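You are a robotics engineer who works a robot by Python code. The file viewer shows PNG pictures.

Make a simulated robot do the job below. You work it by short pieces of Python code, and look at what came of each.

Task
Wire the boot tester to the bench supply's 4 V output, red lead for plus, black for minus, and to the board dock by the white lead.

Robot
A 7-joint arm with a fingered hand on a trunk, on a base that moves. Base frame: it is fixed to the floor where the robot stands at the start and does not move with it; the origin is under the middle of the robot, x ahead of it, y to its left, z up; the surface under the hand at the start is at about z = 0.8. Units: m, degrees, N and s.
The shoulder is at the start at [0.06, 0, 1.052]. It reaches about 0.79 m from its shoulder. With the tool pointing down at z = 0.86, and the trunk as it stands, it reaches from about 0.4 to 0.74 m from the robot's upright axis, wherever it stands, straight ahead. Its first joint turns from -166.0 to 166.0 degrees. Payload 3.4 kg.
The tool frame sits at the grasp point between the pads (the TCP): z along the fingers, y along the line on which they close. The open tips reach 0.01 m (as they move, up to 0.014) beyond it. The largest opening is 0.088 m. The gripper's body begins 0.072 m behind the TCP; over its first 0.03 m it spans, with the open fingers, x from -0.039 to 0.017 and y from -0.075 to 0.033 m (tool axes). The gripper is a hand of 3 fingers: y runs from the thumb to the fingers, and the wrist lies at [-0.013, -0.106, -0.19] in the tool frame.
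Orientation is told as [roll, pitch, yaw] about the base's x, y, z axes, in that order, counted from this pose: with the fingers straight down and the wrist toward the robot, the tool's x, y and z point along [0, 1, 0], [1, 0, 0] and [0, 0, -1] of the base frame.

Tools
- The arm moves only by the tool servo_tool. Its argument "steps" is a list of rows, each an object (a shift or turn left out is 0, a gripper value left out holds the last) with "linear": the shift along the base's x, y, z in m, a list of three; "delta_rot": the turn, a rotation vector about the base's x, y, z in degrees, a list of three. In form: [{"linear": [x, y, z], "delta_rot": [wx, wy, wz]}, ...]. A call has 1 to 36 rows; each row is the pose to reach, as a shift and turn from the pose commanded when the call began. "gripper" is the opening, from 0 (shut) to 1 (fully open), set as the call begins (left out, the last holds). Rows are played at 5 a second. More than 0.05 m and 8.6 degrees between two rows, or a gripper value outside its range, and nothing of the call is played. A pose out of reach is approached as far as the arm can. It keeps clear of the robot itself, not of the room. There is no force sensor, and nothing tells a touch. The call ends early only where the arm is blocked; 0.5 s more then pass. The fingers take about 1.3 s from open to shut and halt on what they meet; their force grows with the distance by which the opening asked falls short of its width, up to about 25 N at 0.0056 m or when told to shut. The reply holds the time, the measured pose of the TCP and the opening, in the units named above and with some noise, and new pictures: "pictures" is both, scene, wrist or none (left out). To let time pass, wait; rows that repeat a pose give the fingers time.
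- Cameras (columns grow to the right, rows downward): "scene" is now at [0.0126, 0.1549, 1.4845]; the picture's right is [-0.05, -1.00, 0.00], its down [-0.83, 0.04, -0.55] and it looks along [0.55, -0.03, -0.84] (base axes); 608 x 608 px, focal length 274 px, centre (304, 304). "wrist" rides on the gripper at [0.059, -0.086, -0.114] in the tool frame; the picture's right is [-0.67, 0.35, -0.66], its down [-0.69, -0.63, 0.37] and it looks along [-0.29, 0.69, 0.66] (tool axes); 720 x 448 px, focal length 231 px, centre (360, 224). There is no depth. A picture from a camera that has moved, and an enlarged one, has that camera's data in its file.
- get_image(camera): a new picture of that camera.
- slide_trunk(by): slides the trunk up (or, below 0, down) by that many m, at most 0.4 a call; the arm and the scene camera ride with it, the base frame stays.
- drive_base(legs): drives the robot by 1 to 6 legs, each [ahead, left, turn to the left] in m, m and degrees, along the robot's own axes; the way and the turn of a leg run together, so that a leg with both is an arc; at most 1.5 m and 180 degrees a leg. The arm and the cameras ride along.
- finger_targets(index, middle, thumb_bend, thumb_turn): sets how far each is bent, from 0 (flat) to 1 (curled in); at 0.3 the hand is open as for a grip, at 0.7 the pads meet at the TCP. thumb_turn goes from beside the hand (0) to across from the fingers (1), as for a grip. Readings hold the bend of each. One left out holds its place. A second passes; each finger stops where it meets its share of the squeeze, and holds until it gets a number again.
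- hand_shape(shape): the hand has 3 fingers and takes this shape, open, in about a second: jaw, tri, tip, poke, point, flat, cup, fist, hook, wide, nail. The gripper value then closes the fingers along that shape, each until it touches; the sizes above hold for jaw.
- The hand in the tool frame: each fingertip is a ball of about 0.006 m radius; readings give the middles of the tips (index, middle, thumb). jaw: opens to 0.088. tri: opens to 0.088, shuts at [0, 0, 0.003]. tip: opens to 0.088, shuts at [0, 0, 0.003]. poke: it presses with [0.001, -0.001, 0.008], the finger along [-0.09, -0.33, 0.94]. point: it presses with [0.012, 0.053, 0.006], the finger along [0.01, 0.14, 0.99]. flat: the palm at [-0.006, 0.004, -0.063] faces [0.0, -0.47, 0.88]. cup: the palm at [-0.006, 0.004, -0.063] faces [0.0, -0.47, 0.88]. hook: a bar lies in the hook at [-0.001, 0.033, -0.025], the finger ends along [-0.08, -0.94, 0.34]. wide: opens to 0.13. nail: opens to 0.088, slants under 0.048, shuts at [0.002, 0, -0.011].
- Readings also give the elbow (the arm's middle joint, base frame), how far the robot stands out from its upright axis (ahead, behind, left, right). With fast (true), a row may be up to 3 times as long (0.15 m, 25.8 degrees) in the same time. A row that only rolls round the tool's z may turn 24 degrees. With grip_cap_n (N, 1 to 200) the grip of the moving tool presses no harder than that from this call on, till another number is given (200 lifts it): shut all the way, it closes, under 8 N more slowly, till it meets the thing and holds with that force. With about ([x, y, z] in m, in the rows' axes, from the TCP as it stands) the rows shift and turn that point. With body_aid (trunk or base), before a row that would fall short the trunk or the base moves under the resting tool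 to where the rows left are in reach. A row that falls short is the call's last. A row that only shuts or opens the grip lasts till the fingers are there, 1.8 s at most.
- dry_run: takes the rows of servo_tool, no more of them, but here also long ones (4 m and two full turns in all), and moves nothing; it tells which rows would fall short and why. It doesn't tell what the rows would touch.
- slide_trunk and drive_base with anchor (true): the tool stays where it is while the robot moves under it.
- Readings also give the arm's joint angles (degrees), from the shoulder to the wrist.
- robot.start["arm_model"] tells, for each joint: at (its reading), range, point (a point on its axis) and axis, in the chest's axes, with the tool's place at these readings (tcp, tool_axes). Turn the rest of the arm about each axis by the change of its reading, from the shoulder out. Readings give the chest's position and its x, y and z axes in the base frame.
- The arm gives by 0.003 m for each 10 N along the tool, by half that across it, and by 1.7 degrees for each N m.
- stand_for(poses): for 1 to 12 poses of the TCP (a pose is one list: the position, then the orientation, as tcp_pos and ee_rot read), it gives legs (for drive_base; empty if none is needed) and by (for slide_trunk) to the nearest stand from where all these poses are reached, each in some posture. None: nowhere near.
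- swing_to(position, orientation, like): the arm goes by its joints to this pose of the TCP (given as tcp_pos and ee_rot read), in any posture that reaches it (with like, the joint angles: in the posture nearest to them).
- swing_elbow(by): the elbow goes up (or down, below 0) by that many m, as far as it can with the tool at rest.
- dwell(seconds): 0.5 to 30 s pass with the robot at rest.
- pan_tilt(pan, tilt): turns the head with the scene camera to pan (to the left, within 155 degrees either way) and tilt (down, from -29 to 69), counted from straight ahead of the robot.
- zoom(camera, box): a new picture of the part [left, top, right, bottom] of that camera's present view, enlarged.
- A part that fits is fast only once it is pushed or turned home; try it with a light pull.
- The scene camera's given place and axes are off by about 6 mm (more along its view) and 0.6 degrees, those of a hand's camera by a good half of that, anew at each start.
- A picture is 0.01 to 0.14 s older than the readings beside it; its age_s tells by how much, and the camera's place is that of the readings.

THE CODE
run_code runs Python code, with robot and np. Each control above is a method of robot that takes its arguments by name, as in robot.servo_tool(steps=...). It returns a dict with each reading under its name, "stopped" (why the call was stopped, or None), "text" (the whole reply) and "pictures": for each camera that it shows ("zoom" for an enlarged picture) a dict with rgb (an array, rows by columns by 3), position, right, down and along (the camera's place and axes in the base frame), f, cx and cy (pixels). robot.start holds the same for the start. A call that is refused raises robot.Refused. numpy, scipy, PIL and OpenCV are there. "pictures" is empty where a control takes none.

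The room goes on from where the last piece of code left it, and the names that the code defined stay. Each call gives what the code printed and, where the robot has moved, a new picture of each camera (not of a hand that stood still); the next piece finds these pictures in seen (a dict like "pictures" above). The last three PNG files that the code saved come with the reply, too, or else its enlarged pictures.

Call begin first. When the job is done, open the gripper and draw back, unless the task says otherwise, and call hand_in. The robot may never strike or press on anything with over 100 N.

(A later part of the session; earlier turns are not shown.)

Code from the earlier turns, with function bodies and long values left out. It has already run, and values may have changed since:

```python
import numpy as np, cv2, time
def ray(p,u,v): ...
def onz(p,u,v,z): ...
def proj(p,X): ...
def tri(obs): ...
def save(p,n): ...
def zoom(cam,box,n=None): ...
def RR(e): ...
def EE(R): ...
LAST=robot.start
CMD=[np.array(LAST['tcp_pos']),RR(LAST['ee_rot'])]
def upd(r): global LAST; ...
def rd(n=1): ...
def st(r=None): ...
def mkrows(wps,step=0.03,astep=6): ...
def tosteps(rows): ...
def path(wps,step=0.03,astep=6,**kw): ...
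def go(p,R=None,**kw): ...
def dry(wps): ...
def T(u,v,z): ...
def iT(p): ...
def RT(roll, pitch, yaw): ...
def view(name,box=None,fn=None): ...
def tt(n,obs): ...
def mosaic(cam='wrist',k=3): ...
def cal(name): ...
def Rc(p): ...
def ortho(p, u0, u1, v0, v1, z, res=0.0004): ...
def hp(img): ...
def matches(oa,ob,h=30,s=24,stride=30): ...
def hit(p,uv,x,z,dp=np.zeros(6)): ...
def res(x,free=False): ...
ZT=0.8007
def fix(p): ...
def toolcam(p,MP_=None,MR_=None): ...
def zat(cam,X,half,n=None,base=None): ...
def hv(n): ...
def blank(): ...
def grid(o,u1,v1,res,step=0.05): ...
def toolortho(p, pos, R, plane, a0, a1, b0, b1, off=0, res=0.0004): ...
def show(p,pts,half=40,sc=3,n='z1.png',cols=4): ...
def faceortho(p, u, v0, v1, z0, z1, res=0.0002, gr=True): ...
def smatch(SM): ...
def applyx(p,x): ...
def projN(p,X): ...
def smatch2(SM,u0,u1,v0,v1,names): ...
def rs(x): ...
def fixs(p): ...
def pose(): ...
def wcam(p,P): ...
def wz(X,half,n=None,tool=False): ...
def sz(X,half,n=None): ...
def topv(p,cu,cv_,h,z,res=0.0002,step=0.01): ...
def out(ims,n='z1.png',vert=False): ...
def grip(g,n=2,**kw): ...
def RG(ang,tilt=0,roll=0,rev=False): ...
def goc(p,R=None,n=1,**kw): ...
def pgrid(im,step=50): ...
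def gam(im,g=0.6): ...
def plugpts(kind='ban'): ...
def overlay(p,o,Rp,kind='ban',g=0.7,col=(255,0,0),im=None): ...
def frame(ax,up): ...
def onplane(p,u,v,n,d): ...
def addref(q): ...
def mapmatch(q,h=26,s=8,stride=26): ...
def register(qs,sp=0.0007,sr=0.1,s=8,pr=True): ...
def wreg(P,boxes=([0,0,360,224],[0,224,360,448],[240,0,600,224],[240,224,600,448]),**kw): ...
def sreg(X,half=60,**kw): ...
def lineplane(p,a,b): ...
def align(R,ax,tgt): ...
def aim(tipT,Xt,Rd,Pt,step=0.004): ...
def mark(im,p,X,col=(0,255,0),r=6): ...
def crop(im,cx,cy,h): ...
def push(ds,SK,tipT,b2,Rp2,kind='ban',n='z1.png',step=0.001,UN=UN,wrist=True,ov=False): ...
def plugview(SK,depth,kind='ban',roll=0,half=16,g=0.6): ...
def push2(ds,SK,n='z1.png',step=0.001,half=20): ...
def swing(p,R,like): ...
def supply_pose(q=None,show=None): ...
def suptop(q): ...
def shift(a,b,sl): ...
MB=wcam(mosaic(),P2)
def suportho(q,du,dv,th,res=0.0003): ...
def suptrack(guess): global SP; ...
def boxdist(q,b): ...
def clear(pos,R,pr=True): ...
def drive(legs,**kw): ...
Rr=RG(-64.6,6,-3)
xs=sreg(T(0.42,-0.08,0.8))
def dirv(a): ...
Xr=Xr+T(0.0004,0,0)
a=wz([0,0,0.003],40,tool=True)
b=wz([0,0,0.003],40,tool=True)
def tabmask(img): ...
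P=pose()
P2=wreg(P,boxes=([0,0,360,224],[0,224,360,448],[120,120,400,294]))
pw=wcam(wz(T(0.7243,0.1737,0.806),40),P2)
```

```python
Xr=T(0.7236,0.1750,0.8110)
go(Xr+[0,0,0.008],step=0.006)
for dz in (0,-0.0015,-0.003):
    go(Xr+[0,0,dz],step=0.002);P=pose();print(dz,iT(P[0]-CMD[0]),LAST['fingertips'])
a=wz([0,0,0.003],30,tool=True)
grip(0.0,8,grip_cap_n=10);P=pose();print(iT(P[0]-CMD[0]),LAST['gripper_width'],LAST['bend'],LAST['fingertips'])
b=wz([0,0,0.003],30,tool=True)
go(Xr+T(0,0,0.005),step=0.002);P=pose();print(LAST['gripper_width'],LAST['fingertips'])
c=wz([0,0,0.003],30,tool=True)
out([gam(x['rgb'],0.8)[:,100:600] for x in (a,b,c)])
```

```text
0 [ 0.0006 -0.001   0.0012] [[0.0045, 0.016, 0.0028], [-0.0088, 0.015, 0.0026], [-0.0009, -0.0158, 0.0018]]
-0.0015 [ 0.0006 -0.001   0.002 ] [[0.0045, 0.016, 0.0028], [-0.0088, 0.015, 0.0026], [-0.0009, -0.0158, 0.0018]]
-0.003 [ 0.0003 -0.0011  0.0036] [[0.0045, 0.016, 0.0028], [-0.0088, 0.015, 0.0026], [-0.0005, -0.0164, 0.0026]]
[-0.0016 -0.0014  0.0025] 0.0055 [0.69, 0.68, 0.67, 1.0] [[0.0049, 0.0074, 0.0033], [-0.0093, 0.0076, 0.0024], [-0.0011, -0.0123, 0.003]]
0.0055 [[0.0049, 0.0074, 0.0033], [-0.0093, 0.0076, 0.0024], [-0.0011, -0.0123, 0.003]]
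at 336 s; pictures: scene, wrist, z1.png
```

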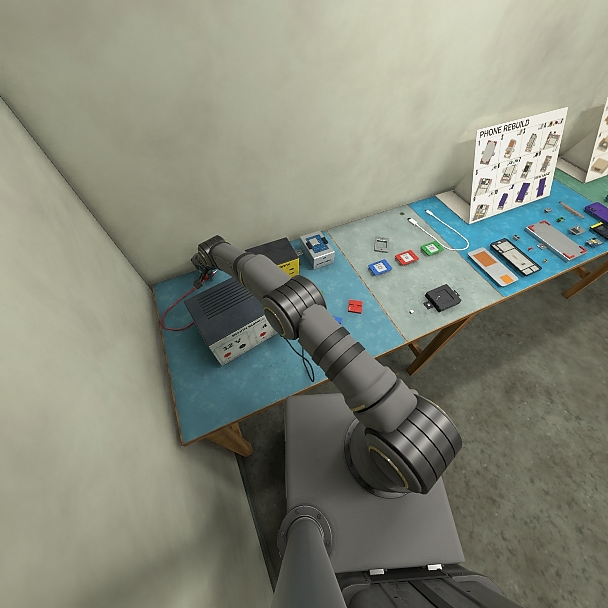

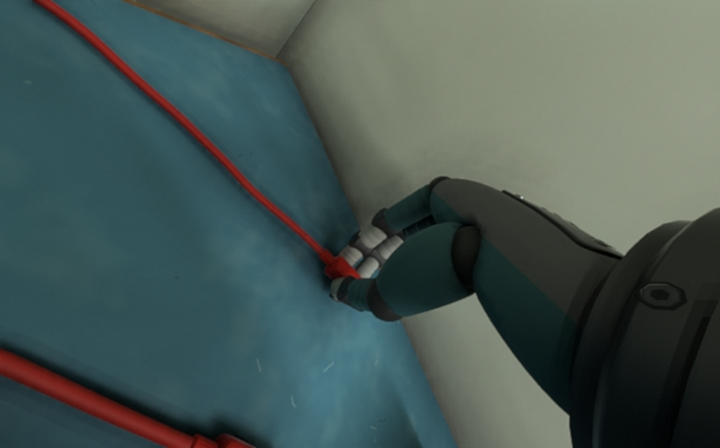

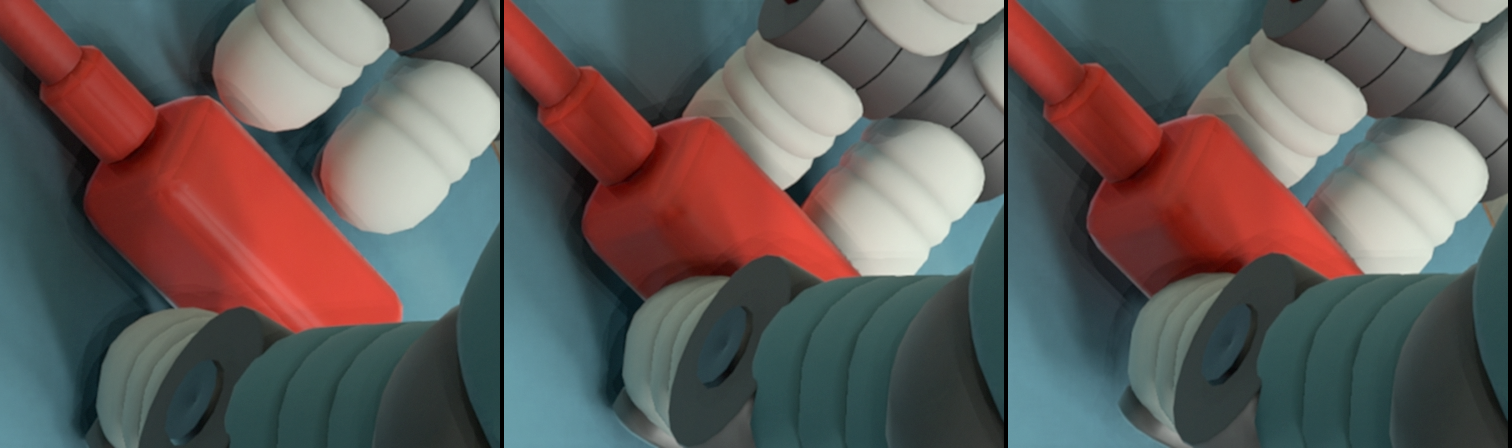

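```python
ims=[]
for d in (T(-0.003,-0.001,0.025),T(-0.01,-0.004,0.08),T(-0.03,-0.005,0.16)):
    go(Xr+d,step=0.006);P=pose();print(LAST['gripper_width'],LAST['fingertips'])
    ims.append(gam(wz([0,0,0.003],30,tool=True)['rgb'],0.8)[:,100:600])
    if LAST['gripper_width']<0.002: break
out(ims);st()
Rh=RG(-64.6,6,-40)
print(dry([(T(0.67,0.17,1.1),RG(-64.6,6,-15)),(T(0.65,0.17,1.25),RG(-64.6,6,-30)),(T(0.64,0.16,1.385),Rh)]))
```

```text
0.0054 [[0.0049, 0.0074, 0.0033], [-0.0093, 0.0076, 0.0024], [-0.0011, -0.0123, 0.003]]
0.0054 [[0.0049, 0.0074, 0.0033], [-0.0093, 0.0076, 0.0024], [-0.0011, -0.0123, 0.003]]
0.0054 [[0.0049, 0.0074, 0.0033], [-0.0093, 0.0076, 0.0024], [-0.0011, -0.0123, 0.003]]
t 345.2 tcp [0.5856, 0.4094, 0.9709] rot [-5.9, -2.9, 46.8] w 0.0054 q [-37.5, 48.0, 2.3, 56.7, -1.8, 35.0, -9.1] elb [0.2606, 0.1344, 1.2005]
every row is in reach
fingertips at the last pose, as now bent (base frame): [[0.54, 0.389, 1.387], [0.55, 0.38, 1.389], [0.534, 0.374, 1.375]]
at 345 s; pictures: scene, wrist, z1.png
```

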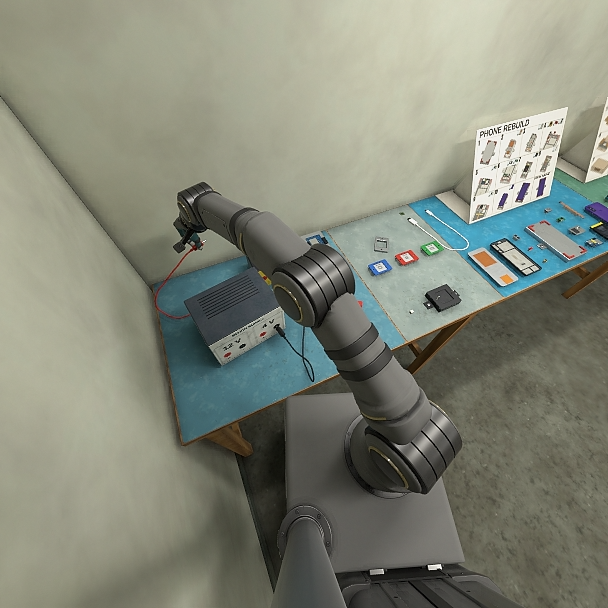

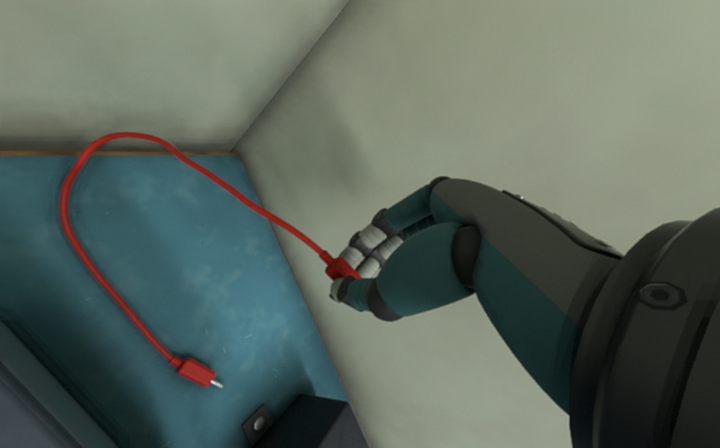

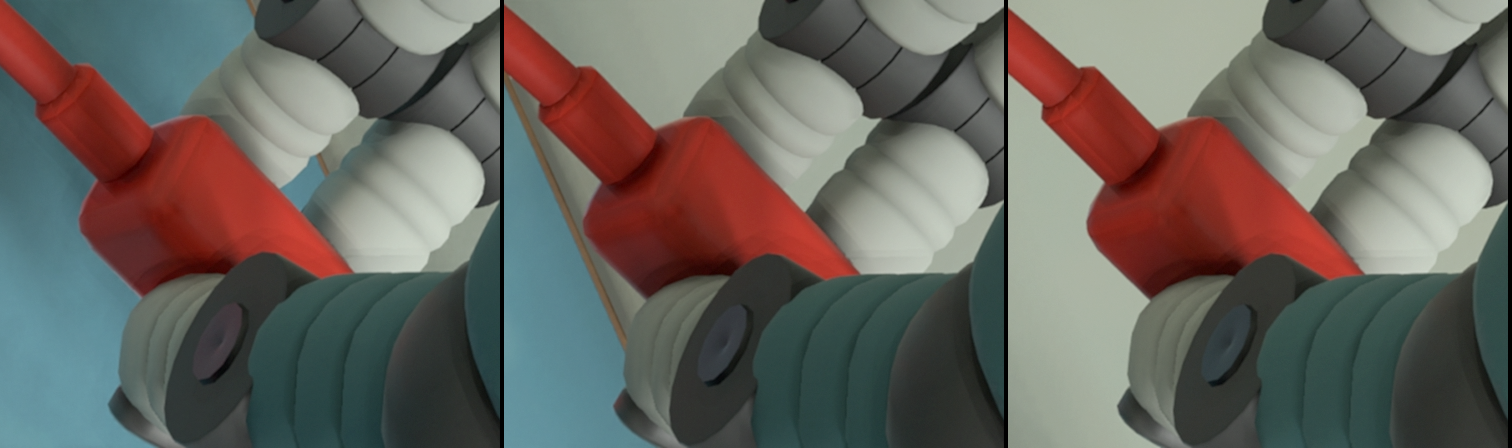

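```python
path([(T(0.67,0.17,1.1),RG(-64.6,6,-15)),(T(0.66,0.16,1.25),RG(-64.6,6,-30)),(T(0.65,0.15,1.39),Rh)],step=0.01,astep=3);st()
upd(robot.dwell(seconds=2));P=pose()
R1=RG(-35,22,-25)
print(dry([(T(0.62,-0.085,1.39),R1),(T(0.62,-0.085,1.23),R1)]))
ps=sz(T(0.62,0.2,1.0),60,'z1.png')
```

```text
t 355.5 tcp [0.5513, 0.3733, 1.3905] rot [-5.9, -40.1, 46.8] w 0.005 q [-33.1, 27.5, 7.0, 29.1, 2.7, 46.4, -10.2] elb [0.2156, 0.0864, 1.2691]
would fall short: row 1, 2 (row 1: the arm is stretched; short by 0.129 m and 16.0 degrees; another posture of the arm reaches the last pose; with body_aid the robot looks for a place from which the rows are in reach)
fingertips at the last pose, as now bent (base frame): [[0.606, 0.153, 1.228], [0.62, 0.149, 1.235], [0.609, 0.135, 1.223]]
at 361 s; pictures: scene, wrist, z1.png
```

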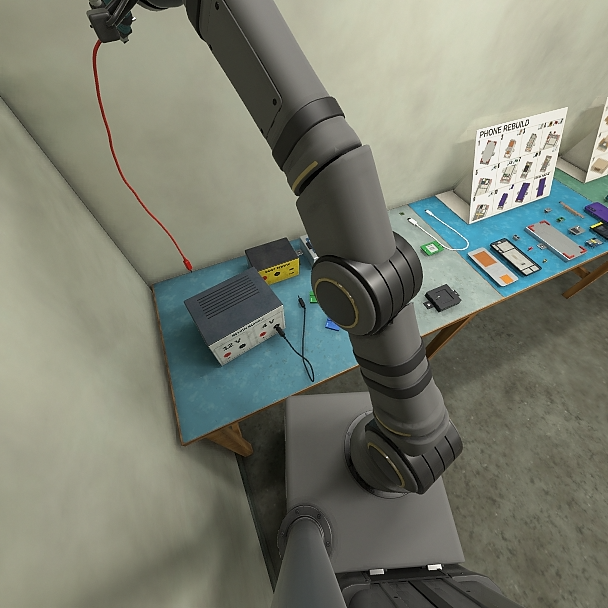

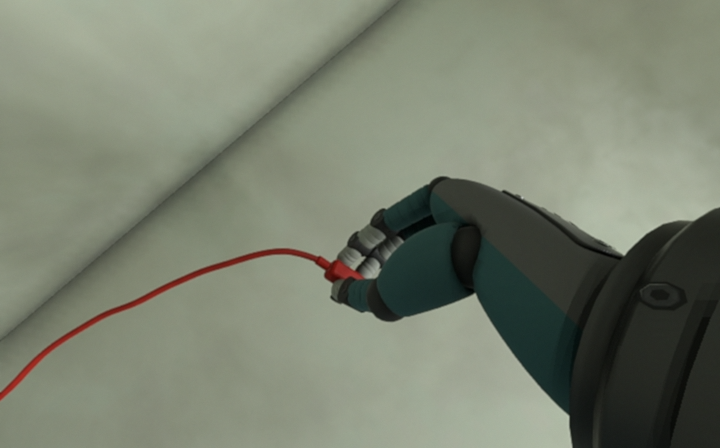

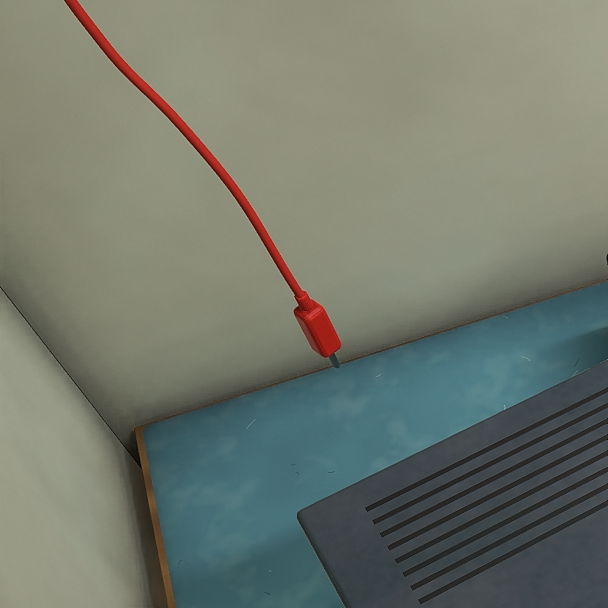

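```python
o,d=ray(ps,337,367)
for u in (0.60,0.62,0.64): t=(u-iT(o)[0])/iT(d)[0];print(iT(o+d*t))
R1=RG(-50,15,-30)
print(dry([(T(0.615,0.0,1.39),Rh),(T(0.605,-0.11,1.39),Rh),(T(0.61,-0.10,1.27),R1),(T(0.62,-0.10,1.23),R1)]))
path([(T(0.63,0.03,1.395),Rh),(T(0.605,-0.11,1.39),Rh)],step=0.008,astep=3)
upd(robot.dwell(seconds=2))
path([(T(0.61,-0.10,1.275),R1)],step=0.006,astep=2);st()
upd(robot.dwell(seconds=3));P=pose()
ps=applyx(sz(T(0.57,-0.05,0.87),35,'z1.png'),xs)
```

```text
[0.6    0.1977 0.9748]
[0.62   0.2003 0.9543]
[0.64   0.2029 0.9338]
every row is in reach
fingertips at the last pose, as now bent (base frame): [[0.614, 0.14, 1.23], [0.626, 0.133, 1.234], [0.611, 0.121, 1.222]]
t 379.2 tcp [0.6049, 0.127, 1.2754] rot [-14.8, -30.0, 61.3] w 0.0054 q [16.4, 13.9, 17.8, 66.8, 51.9, 57.0, -75.3] elb [0.1812, -0.0166, 1.3012]
at 386 s; pictures: scene, wrist, z1.png
```

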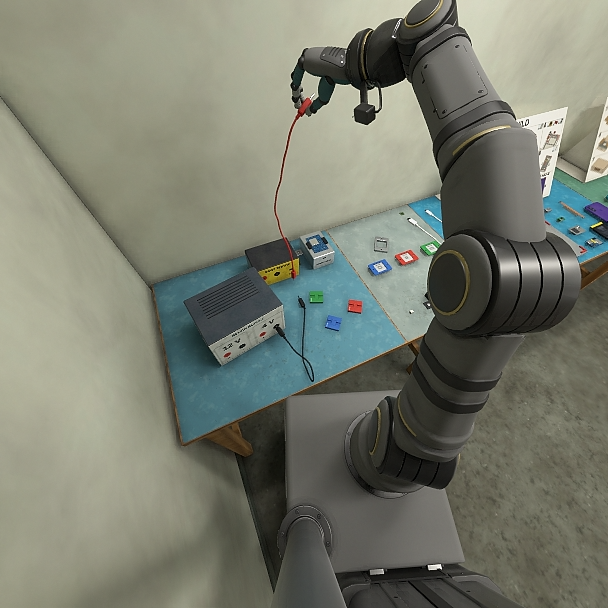

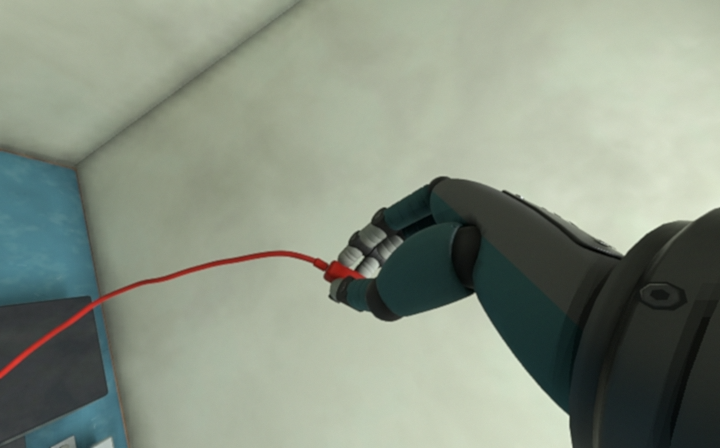

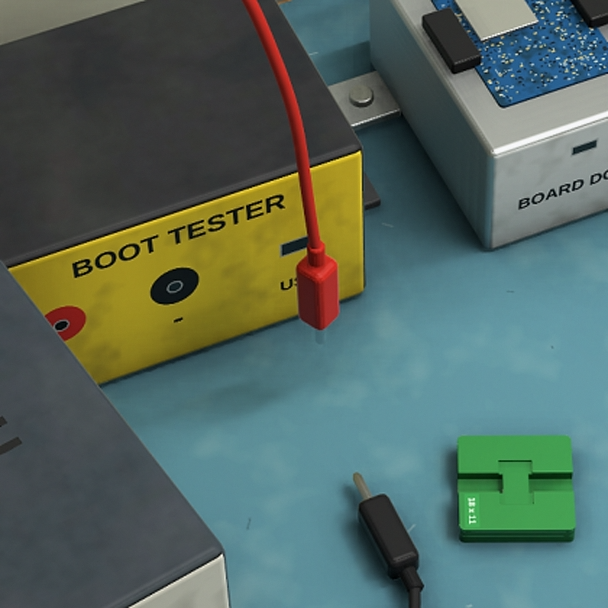

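```python
for z in (0.82,0.83,0.84): print(iT(onz(ps,321,342,z)))
ims=[]
go(CMD[0]+[0,0,-0.02],step=0.004);upd(robot.dwell(seconds=1));ps2=applyx(sz(T(0.58,-0.05,0.83),22),xs);ims.append(pgrid(gam(ps2['rgb'],0.8)))
go(CMD[0]+[0,0,-0.012],step=0.004);upd(robot.dwell(seconds=1));ps3=applyx(sz(T(0.58,-0.05,0.83),22),xs);ims.append(pgrid(gam(ps3['rgb'],0.8)))
out(ims);print(iT(CMD[0]))
```

```text
[ 0.5893 -0.0628  0.82  ]
[ 0.5819 -0.0599  0.83  ]
[ 0.5746 -0.057   0.84  ]
[ 0.61  -0.1    1.243]
at 396 s; pictures: scene, wrist, z1.png
```

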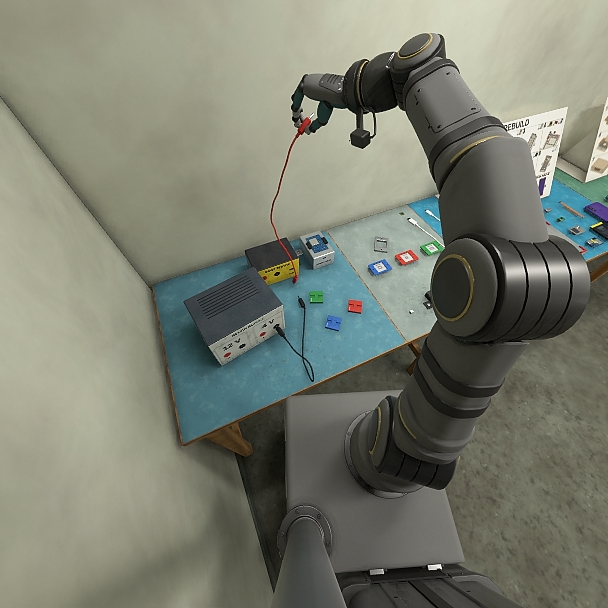

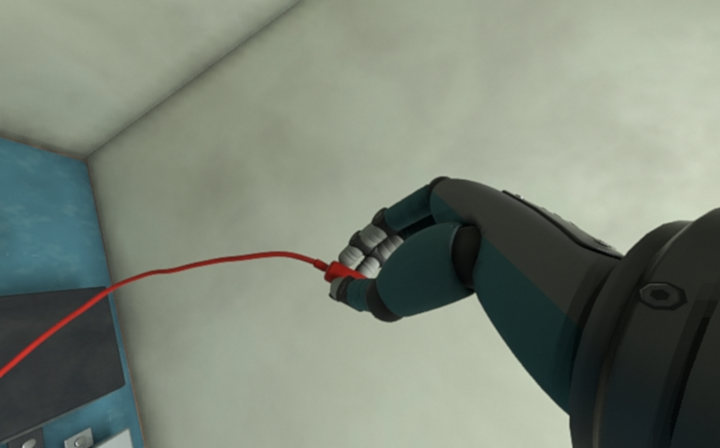

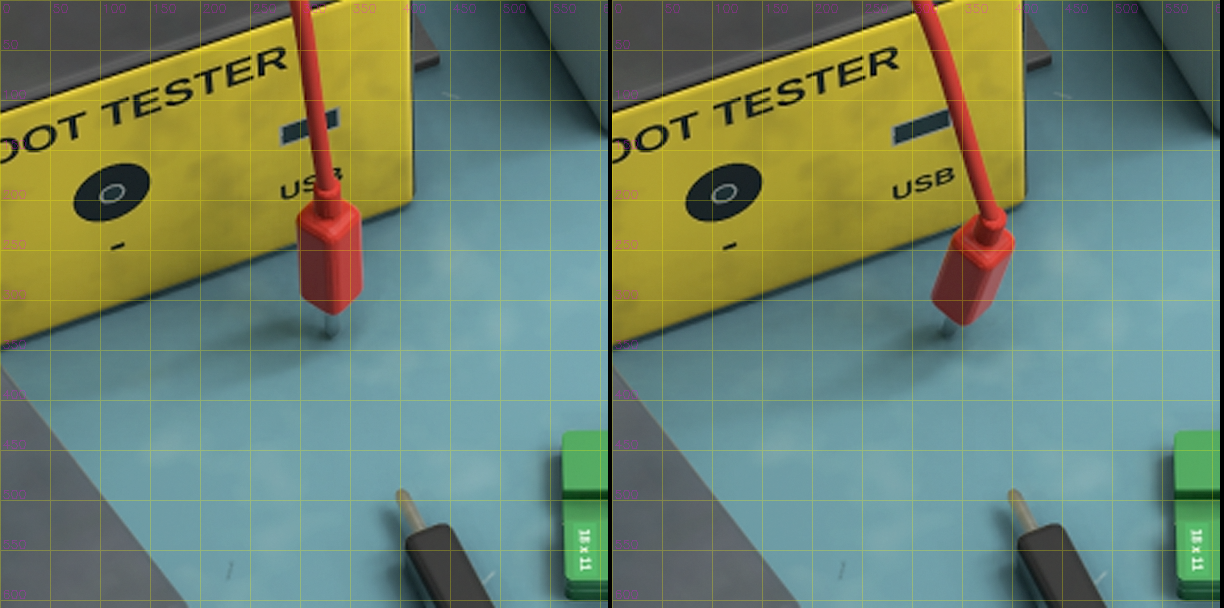

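```python
print(iT(onz(ps2,331,336,ZT)))
go(T(0.615,-0.095,1.262),step=0.004);go(T(0.622,-0.09,1.262),step=0.003);upd(robot.dwell(seconds=1.5));go(T(0.622,-0.09,1.254),step=0.003)
ims=[]
for p_,R_ in ((T(0.57,-0.08,1.247),RG(-42,13,-25)),(T(0.53,-0.07,1.215),RG(-30,10,-15))):
    go(p_,R_,step=0.005,astep=2);ps3=applyx(sz(T(0.57,-0.05,0.83),22),xs);ims.append(pgrid(gam(ps3['rgb'],0.8)))
out(ims)
```

```text
[ 0.5903 -0.0593  0.8007]
at 409 s; pictures: scene, wrist, z1.png
```

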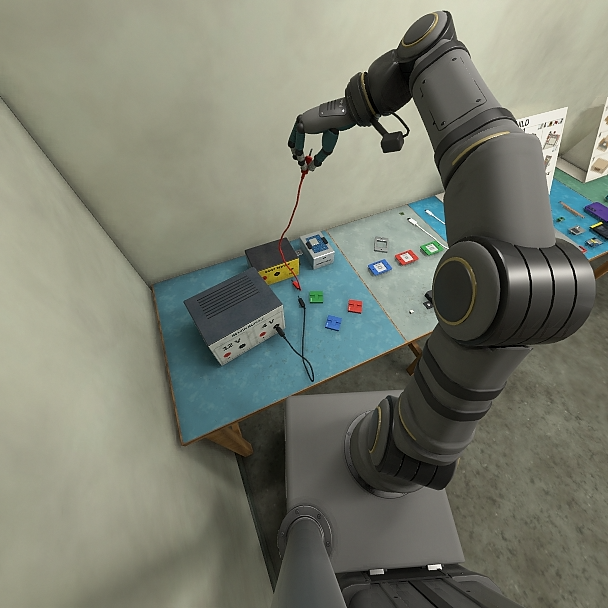

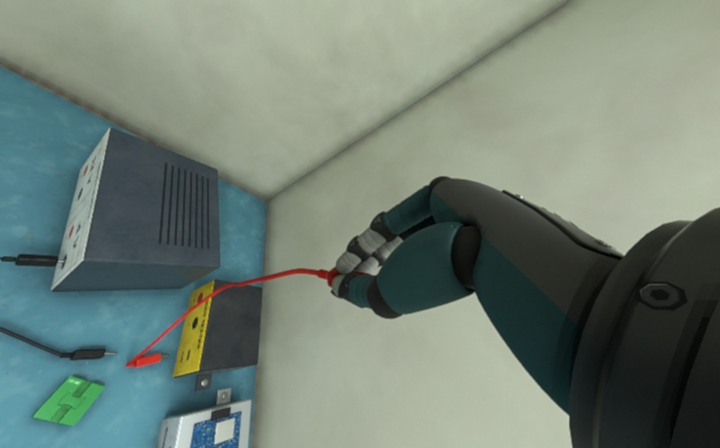

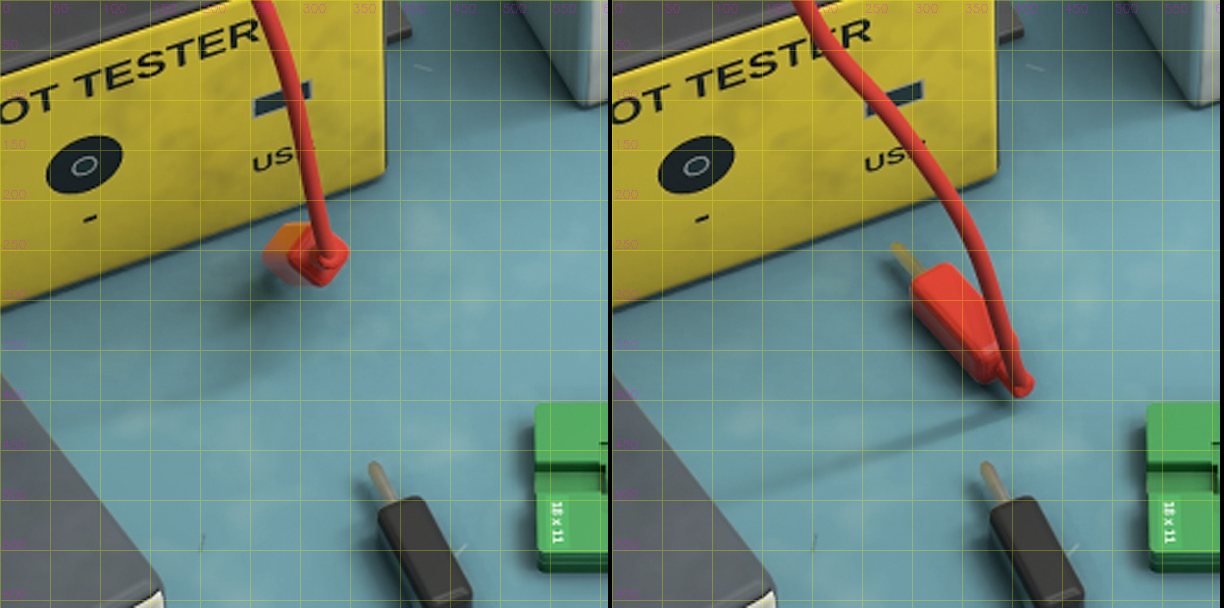

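```python
path([(T(0.47,-0.055,1.17),RG(-15,7,-5)),(T(0.42,-0.04,1.11),RG(-5,6,0))],step=0.006,astep=2);st()
P=pose();ps=applyx(sz(T(0.47,-0.03,0.85),60,'z1.png'),xs)
```

```text
t 415.4 tcp [0.4055, 0.1136, 1.1117] rot [-6.0, 0.1, 106.1] w 0.0035 q [18.2, -1.9, 19.4, 100.3, 37.7, 87.5, -110.6] elb [0.1164, 0.0021, 1.3105]
at 416 s; pictures: scene, wrist, z1.png
```

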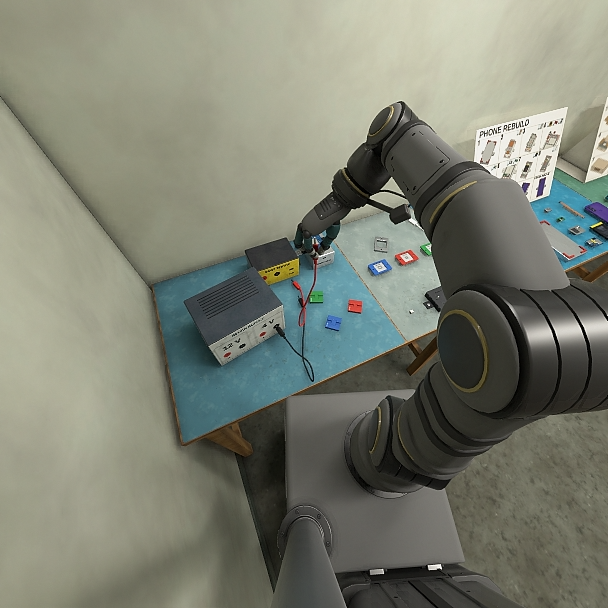

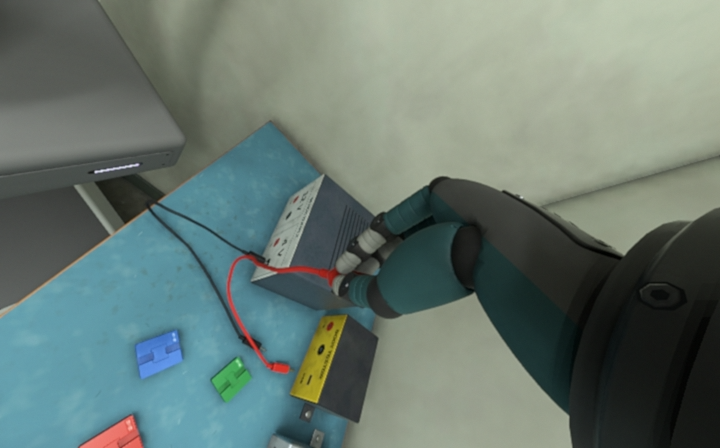

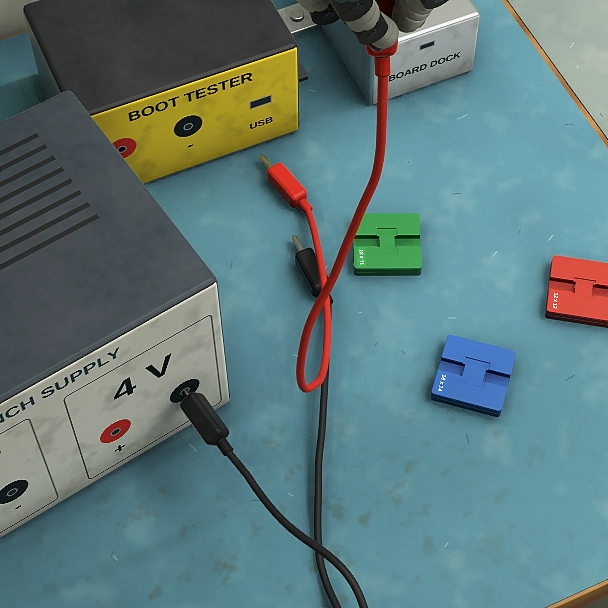

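```python
print(LAST['bend'],LAST['fingertips'])
P2=wreg(P)
a=wcam(wz([0.005,0,0.003],36,tool=True),P2);b=applyx(sz(P2[0],20),xs)
out([pgrid(gam(a['rgb'],0.8)),pgrid(gam(b['rgb'],0.7))])
```

```text
[0.71, 0.68, 0.68, 1.0] [[0.0047, 0.0014, 0.0022], [-0.01, 0.0081, 0.003], [0.0, -0.0103, 0.003]]
register n 120 dp mm [-0.25 -0.49 -0.18] dr [-0.06   0.114  0.038] res mm 0.082
at 416 s; pictures: z1.png
```

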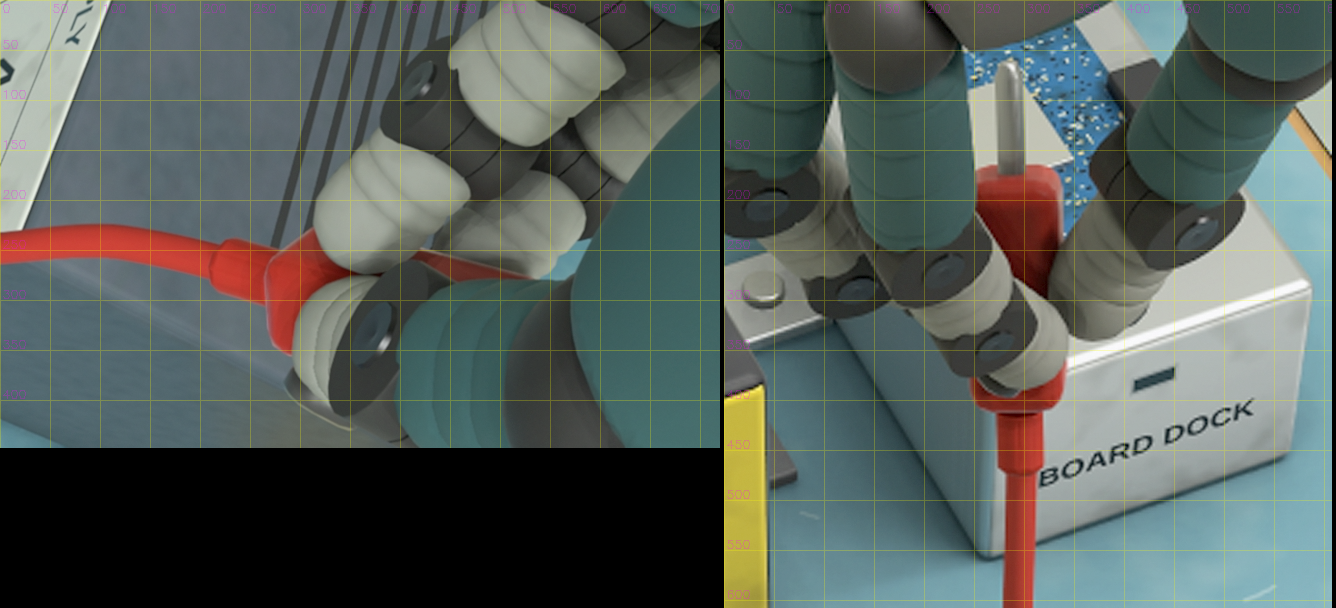

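```python
Xe,e=tri([(a,213,265),(b,296,472)]);Xe=P2[1].T@(Xe-P2[0]);print('relief end',Xe,e)
n_,d_=lineplane(a,(213,265),(480,312));Xt=P2[1].T@(onplane(b,285,62,n_,d_)-P2[0]);print('tip',Xt,np.linalg.norm(Xt-Xe))
axr=(Xt-Xe)/np.linalg.norm(Xt-Xe);w=iT(CMD[1]@axr);print(axr,w,np.degrees(np.arctan2(w[1],w[0])),np.degrees(np.arcsin(w[2])))
Rd=RG(18,-8,0);w=iT(Rd@axr);print(np.degrees(np.arctan2(w[1],w[0])),np.degrees(np.arcsin(w[2])),Rd@Xe,Rd@Xt)
clear(T(0.355,0.135,0.815),Rd)
```

```text
relief end [0.0071 0.0002 0.0272] [0.0005, 0.0005]
tip [-0.0184 -0.0036 -0.0217] 0.055267716734771384
[-0.4614 -0.0696 -0.8844] [ 0.359  -0.1013  0.9278] -15.76101251086464 68.0993045753947
11.153175599485053 54.25464817235952 [-0.0086 -0.0067 -0.0259] [0.0187 0.0106 0.019 ]
{'supply': (-0.0, 'fl'), 'reach': 0.353}
at 416 s; pictures: none, as the robot has not moved
```

```python
Rd=RG(12,-12,0)
clear(T(0.348,0.112,0.828),Rd)
path([(T(0.38,0.02,1.03),RG(3,0,0)),(T(0.355,0.09,0.93),Rd),(T(0.348,0.112,0.86),Rd),(T(0.348,0.112,0.832),Rd)],step=0.012,astep=3);st()
P=pose();print(LAST['fingertips'])
a=wcam(wz([0.015,0,0.01],60,tool=True),P);b=applyx(sz(T(0.39,0.04,0.82),60),xs)
out([gam(a['rgb'],0.8),gam(b['rgb'],0.7)])
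```

```text
{'supply': (0.01, 'fl'), 'reach': 0.343}
t 422.5 tcp [0.2835, 0.2294, 0.8317] rot [12.0, 0.0, 123.3] w 0.0035 q [-4.1, 31.4, 27.5, 121.5, 30.6, 48.2, -113.8] elb [0.251, 0.0267, 1.2577]
[[0.0047, 0.0014, 0.0022], [-0.01, 0.0081, 0.003], [-0.0012, -0.0099, 0.0024]]
at 423 s; pictures: scene, wrist, z1.png
```

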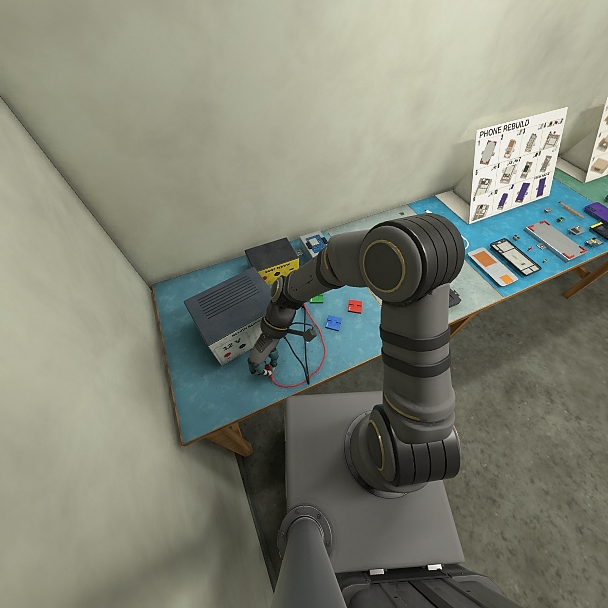

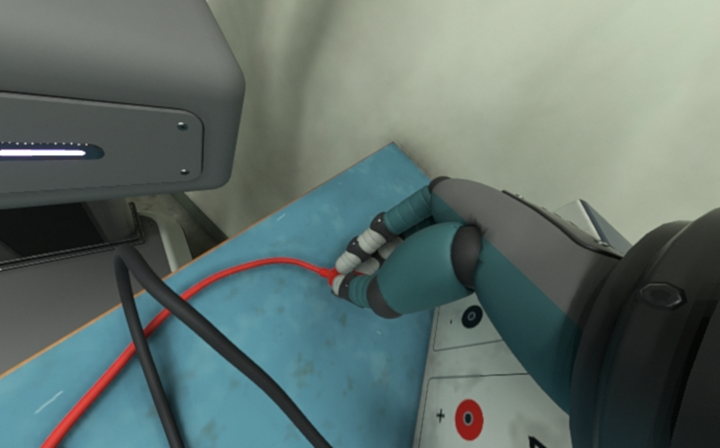

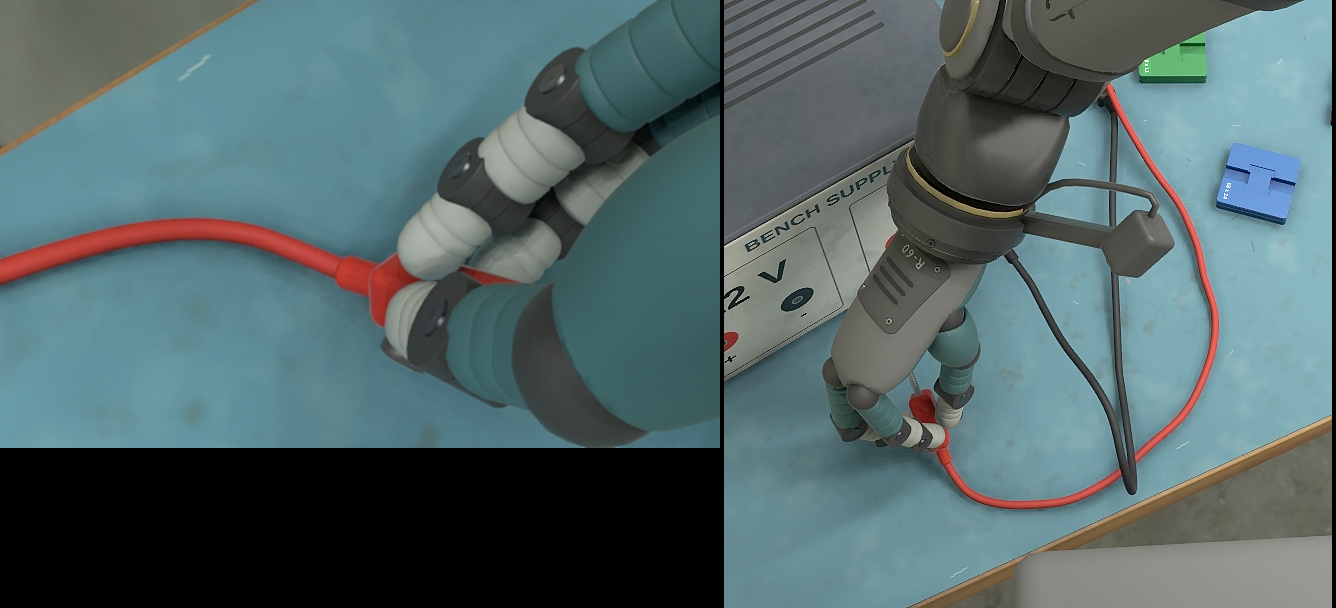

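```python
go(T(0.356,0.114,0.822),RG(12,-8,0),step=0.003);go(T(0.360,0.115,0.816),RG(12,-4,0),step=0.002)
a=wz([0.01,0,0.01],40,tool=True)
grip(0.26,8)
b=wz([0.01,0,0.01],40,tool=True)
go(T(0.355,0.113,0.85),RG(12,4,0),step=0.008);P=pose();P2=wreg(P)
c=wcam(wz(T(0.355,0.112,0.806),45),P2)
out([gam(a['rgb'],0.8),gam(b['rgb'],0.8)],'z1.png')
out([topv(c,0.355,0.11,0.045,ZT+0.006,0.00015),topv(applyx(sz(T(0.355,0.11,0.8),22),xs),0.355,0.11,0.045,ZT+0.006,0.00015)],'z2.png')
```

```text
register: too few 0
at 431 s; pictures: scene, wrist, z1.png, z2.png
```

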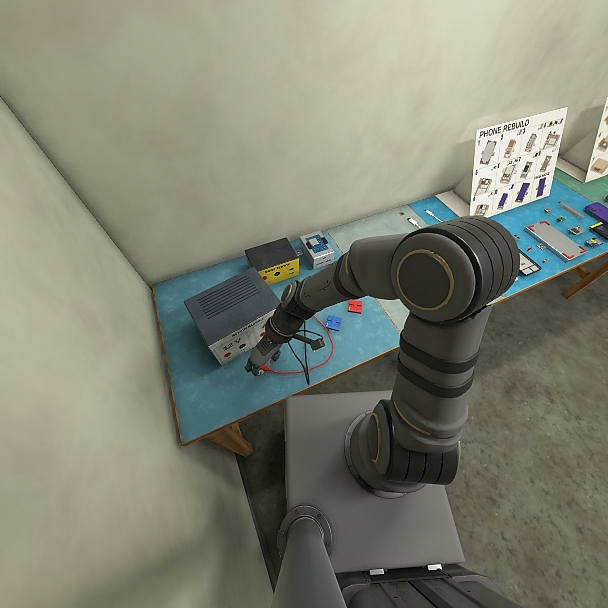

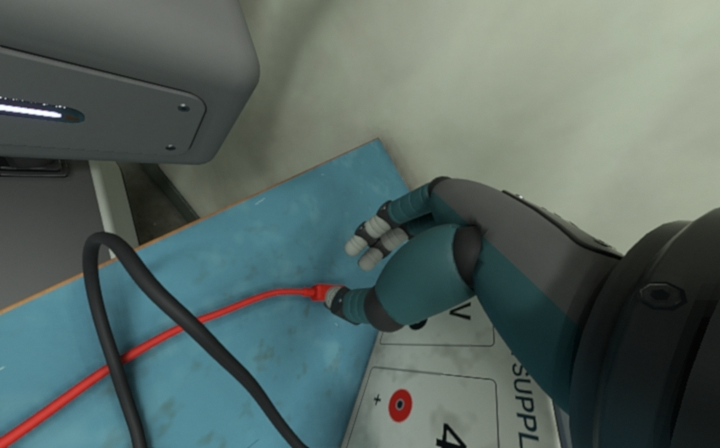

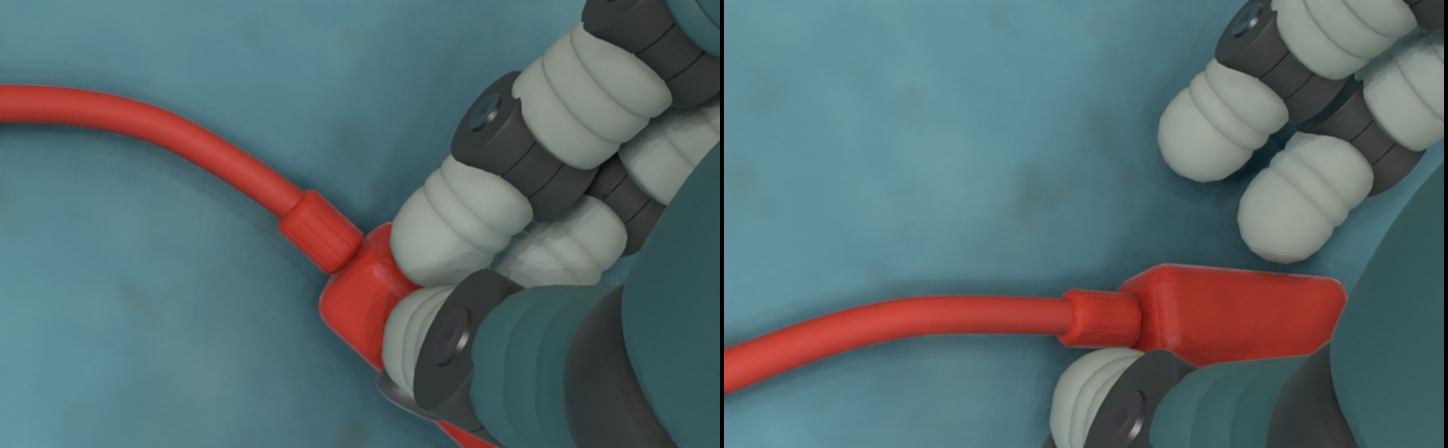

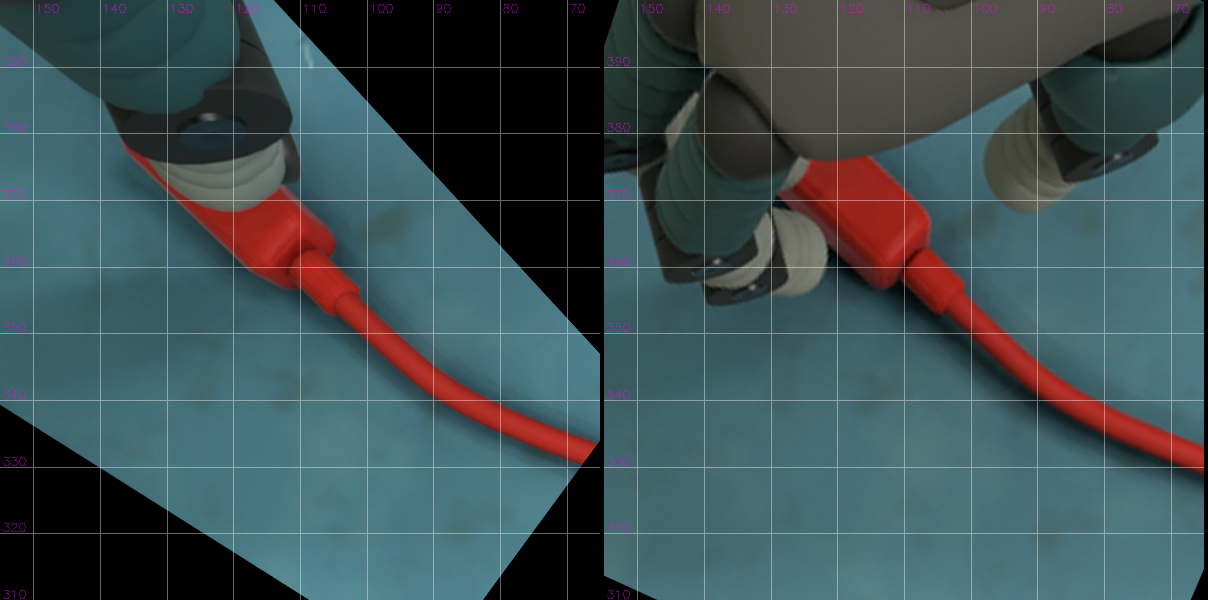

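```python
go(T(0.35,0.09,0.95),step=0.02)
go(T(0.42,-0.08,1.04),RT(0,10,50),step=0.025);st()
P=pose()
for X in (T(0.35,0.10,0.8),T(0.35,0.24,0.8),T(0.33,-0.04,0.8),T(0.54,-0.02,0.8)):
    q=applyx(sz(X,34),xs);addref(q)
ps=applyx(sz(T(0.37,0.12,0.8),16),xs);ps2=applyx(sz(T(0.45,0.0,0.8),70),xs)
out([topv(ps,0.37,0.12,0.035,ZT+0.006,0.00012),gam(ps2['rgb'],0.8)])
```

```text
t 434.8 tcp [0.4217, 0.0775, 1.0398] rot [0.3, 10.2, 71.1] w 0.0235 q [26.2, -4.2, 26.0, 112.8, 30.2, 65.3, -82.6] elb [0.1098, 0.009, 1.3133]
at 435 s; pictures: scene, wrist, z1.png
```

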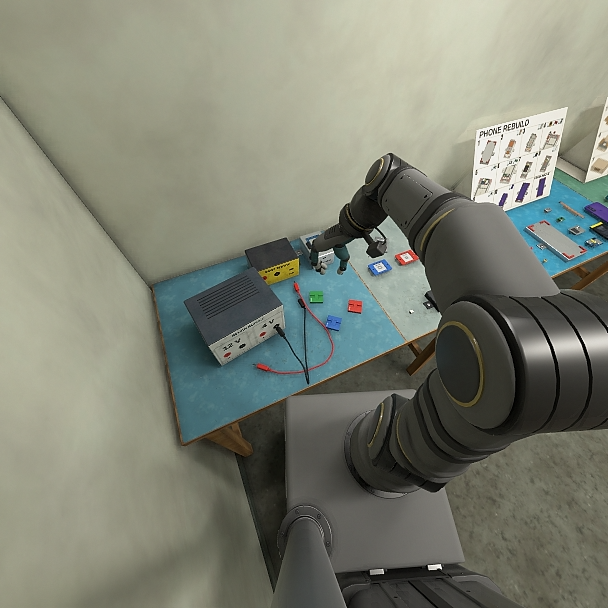

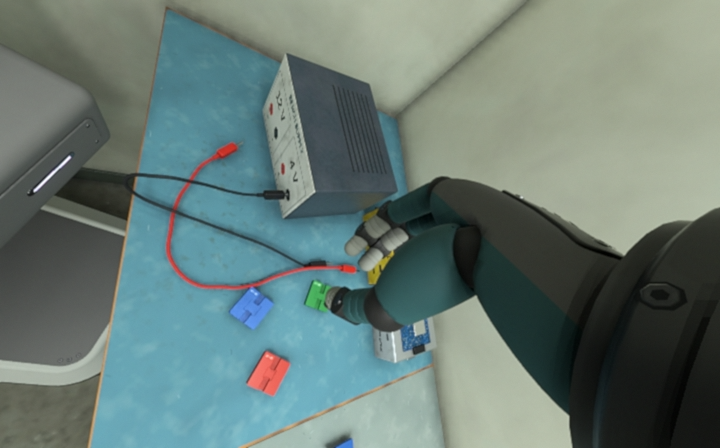

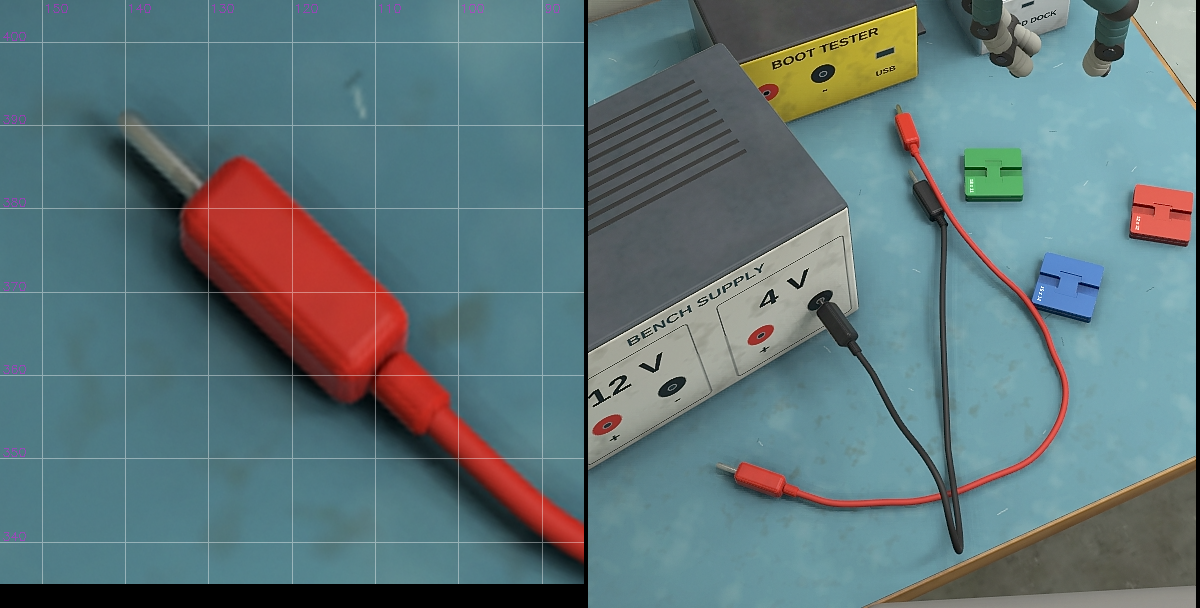

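```python
P2=wreg(P)
def genortho(p,X0,ex,ey,h,res,gr=0.002):
    a=np.arange(-h,h,res)+res/2;Bm,Am=np.meshgrid(a,a,indexing='ij');X=X0+Am[...,None]*ex-Bm[...,None]*ey
    uv=(projN(p,X.reshape(-1,3))-0.5).astype(np.float32).reshape(*Am.shape,2);im=gam(cv2.remap(p['rgb'],uv[...,0],uv[...,1],cv2.INTER_LINEAR),0.7);g=im.copy()
    for k in range(-int(h/gr),int(h/gr)+1):
        x=int(round((k*gr+h)/res-0.5));col=(0,255,0) if k==0 else (255,255,255);cv2.line(g,(x,0),(x,len(a)),col,1);cv2.line(g,(0,x),(len(a),x),col,1)
    return cv2.addWeighted(im,0.7,g,0.3,0)
UZ=np.array([0,0,1.]);US=dirv(10.3)
SKr=T(0.442,0.089,0.8424)
qs=applyx(sz(SKr,16),xs);qw=wcam(wz(SKr,22),P2)
SKb2=SKr-np.cross(UZ,US)*0.0416;SK12=SKr+np.cross(UZ,US)*0.1015
q12=applyx(sz(SK12,16),xs)
out([genortho(q,X,-np.cross(UZ,US),UZ,0.012,0.00006) for q,X in ((qs,SKr),(qw,SKr),(q12,SK12))])
```

```text
register n 384 dp mm [ 0.04 -0.45  0.94] dr [0.083 0.034 0.01 ] res mm 0.083
at 435 s; pictures: z1.png
```

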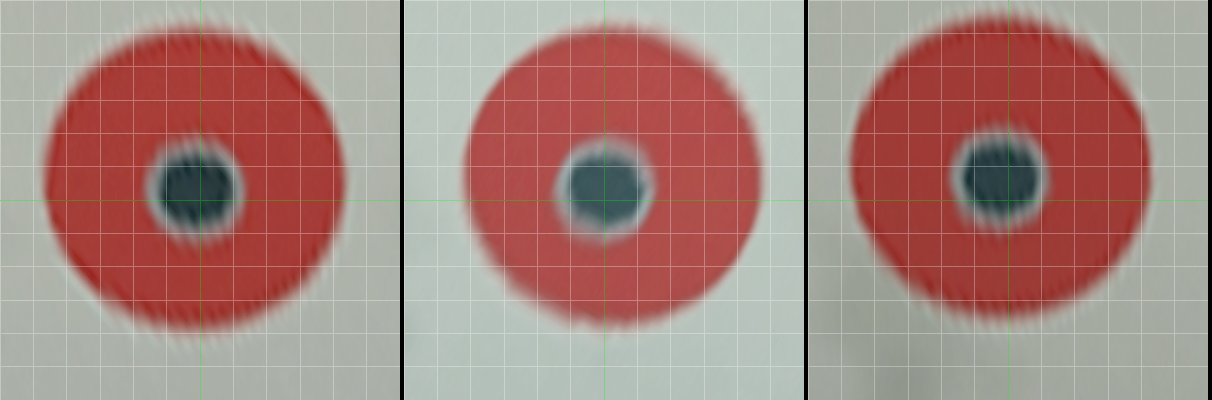

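```python
US=dirv(10.05);SKr=SKr+US*0.00033+np.cross(UZ,US)*0.00025
Rr=RG(46.2,6,0,True);Xr=T(0.3725,0.1207,0.8112)-Rr@np.array([0,-0.0008,0])*1.0;clear(Xr,Rr)
wps=[(T(0.42,0.02,1.05),RT(0,5,5)),(T(0.38,0.11,1.0),Rr),(Xr+[0,0,0.04],Rr)]
print(dry(wps+[(Xr,Rr),(T(0.37,0.08,0.90),RG(10,6,50,True)),(T(0.40,0.08,0.85),RG(10,6,10,True)),(T(0.425,0.086,0.848),RG(10,6,10,True))]))
```

```text
{'supply': (0.035, 'mcp1'), 'reach': 0.281}
every row is in reach
fingertips at the last pose, as now bent (base frame): [[0.378, 0.221, 0.843], [0.365, 0.215, 0.841], [0.355, 0.25, 0.85]]
at 435 s; pictures: scene, wrist
```

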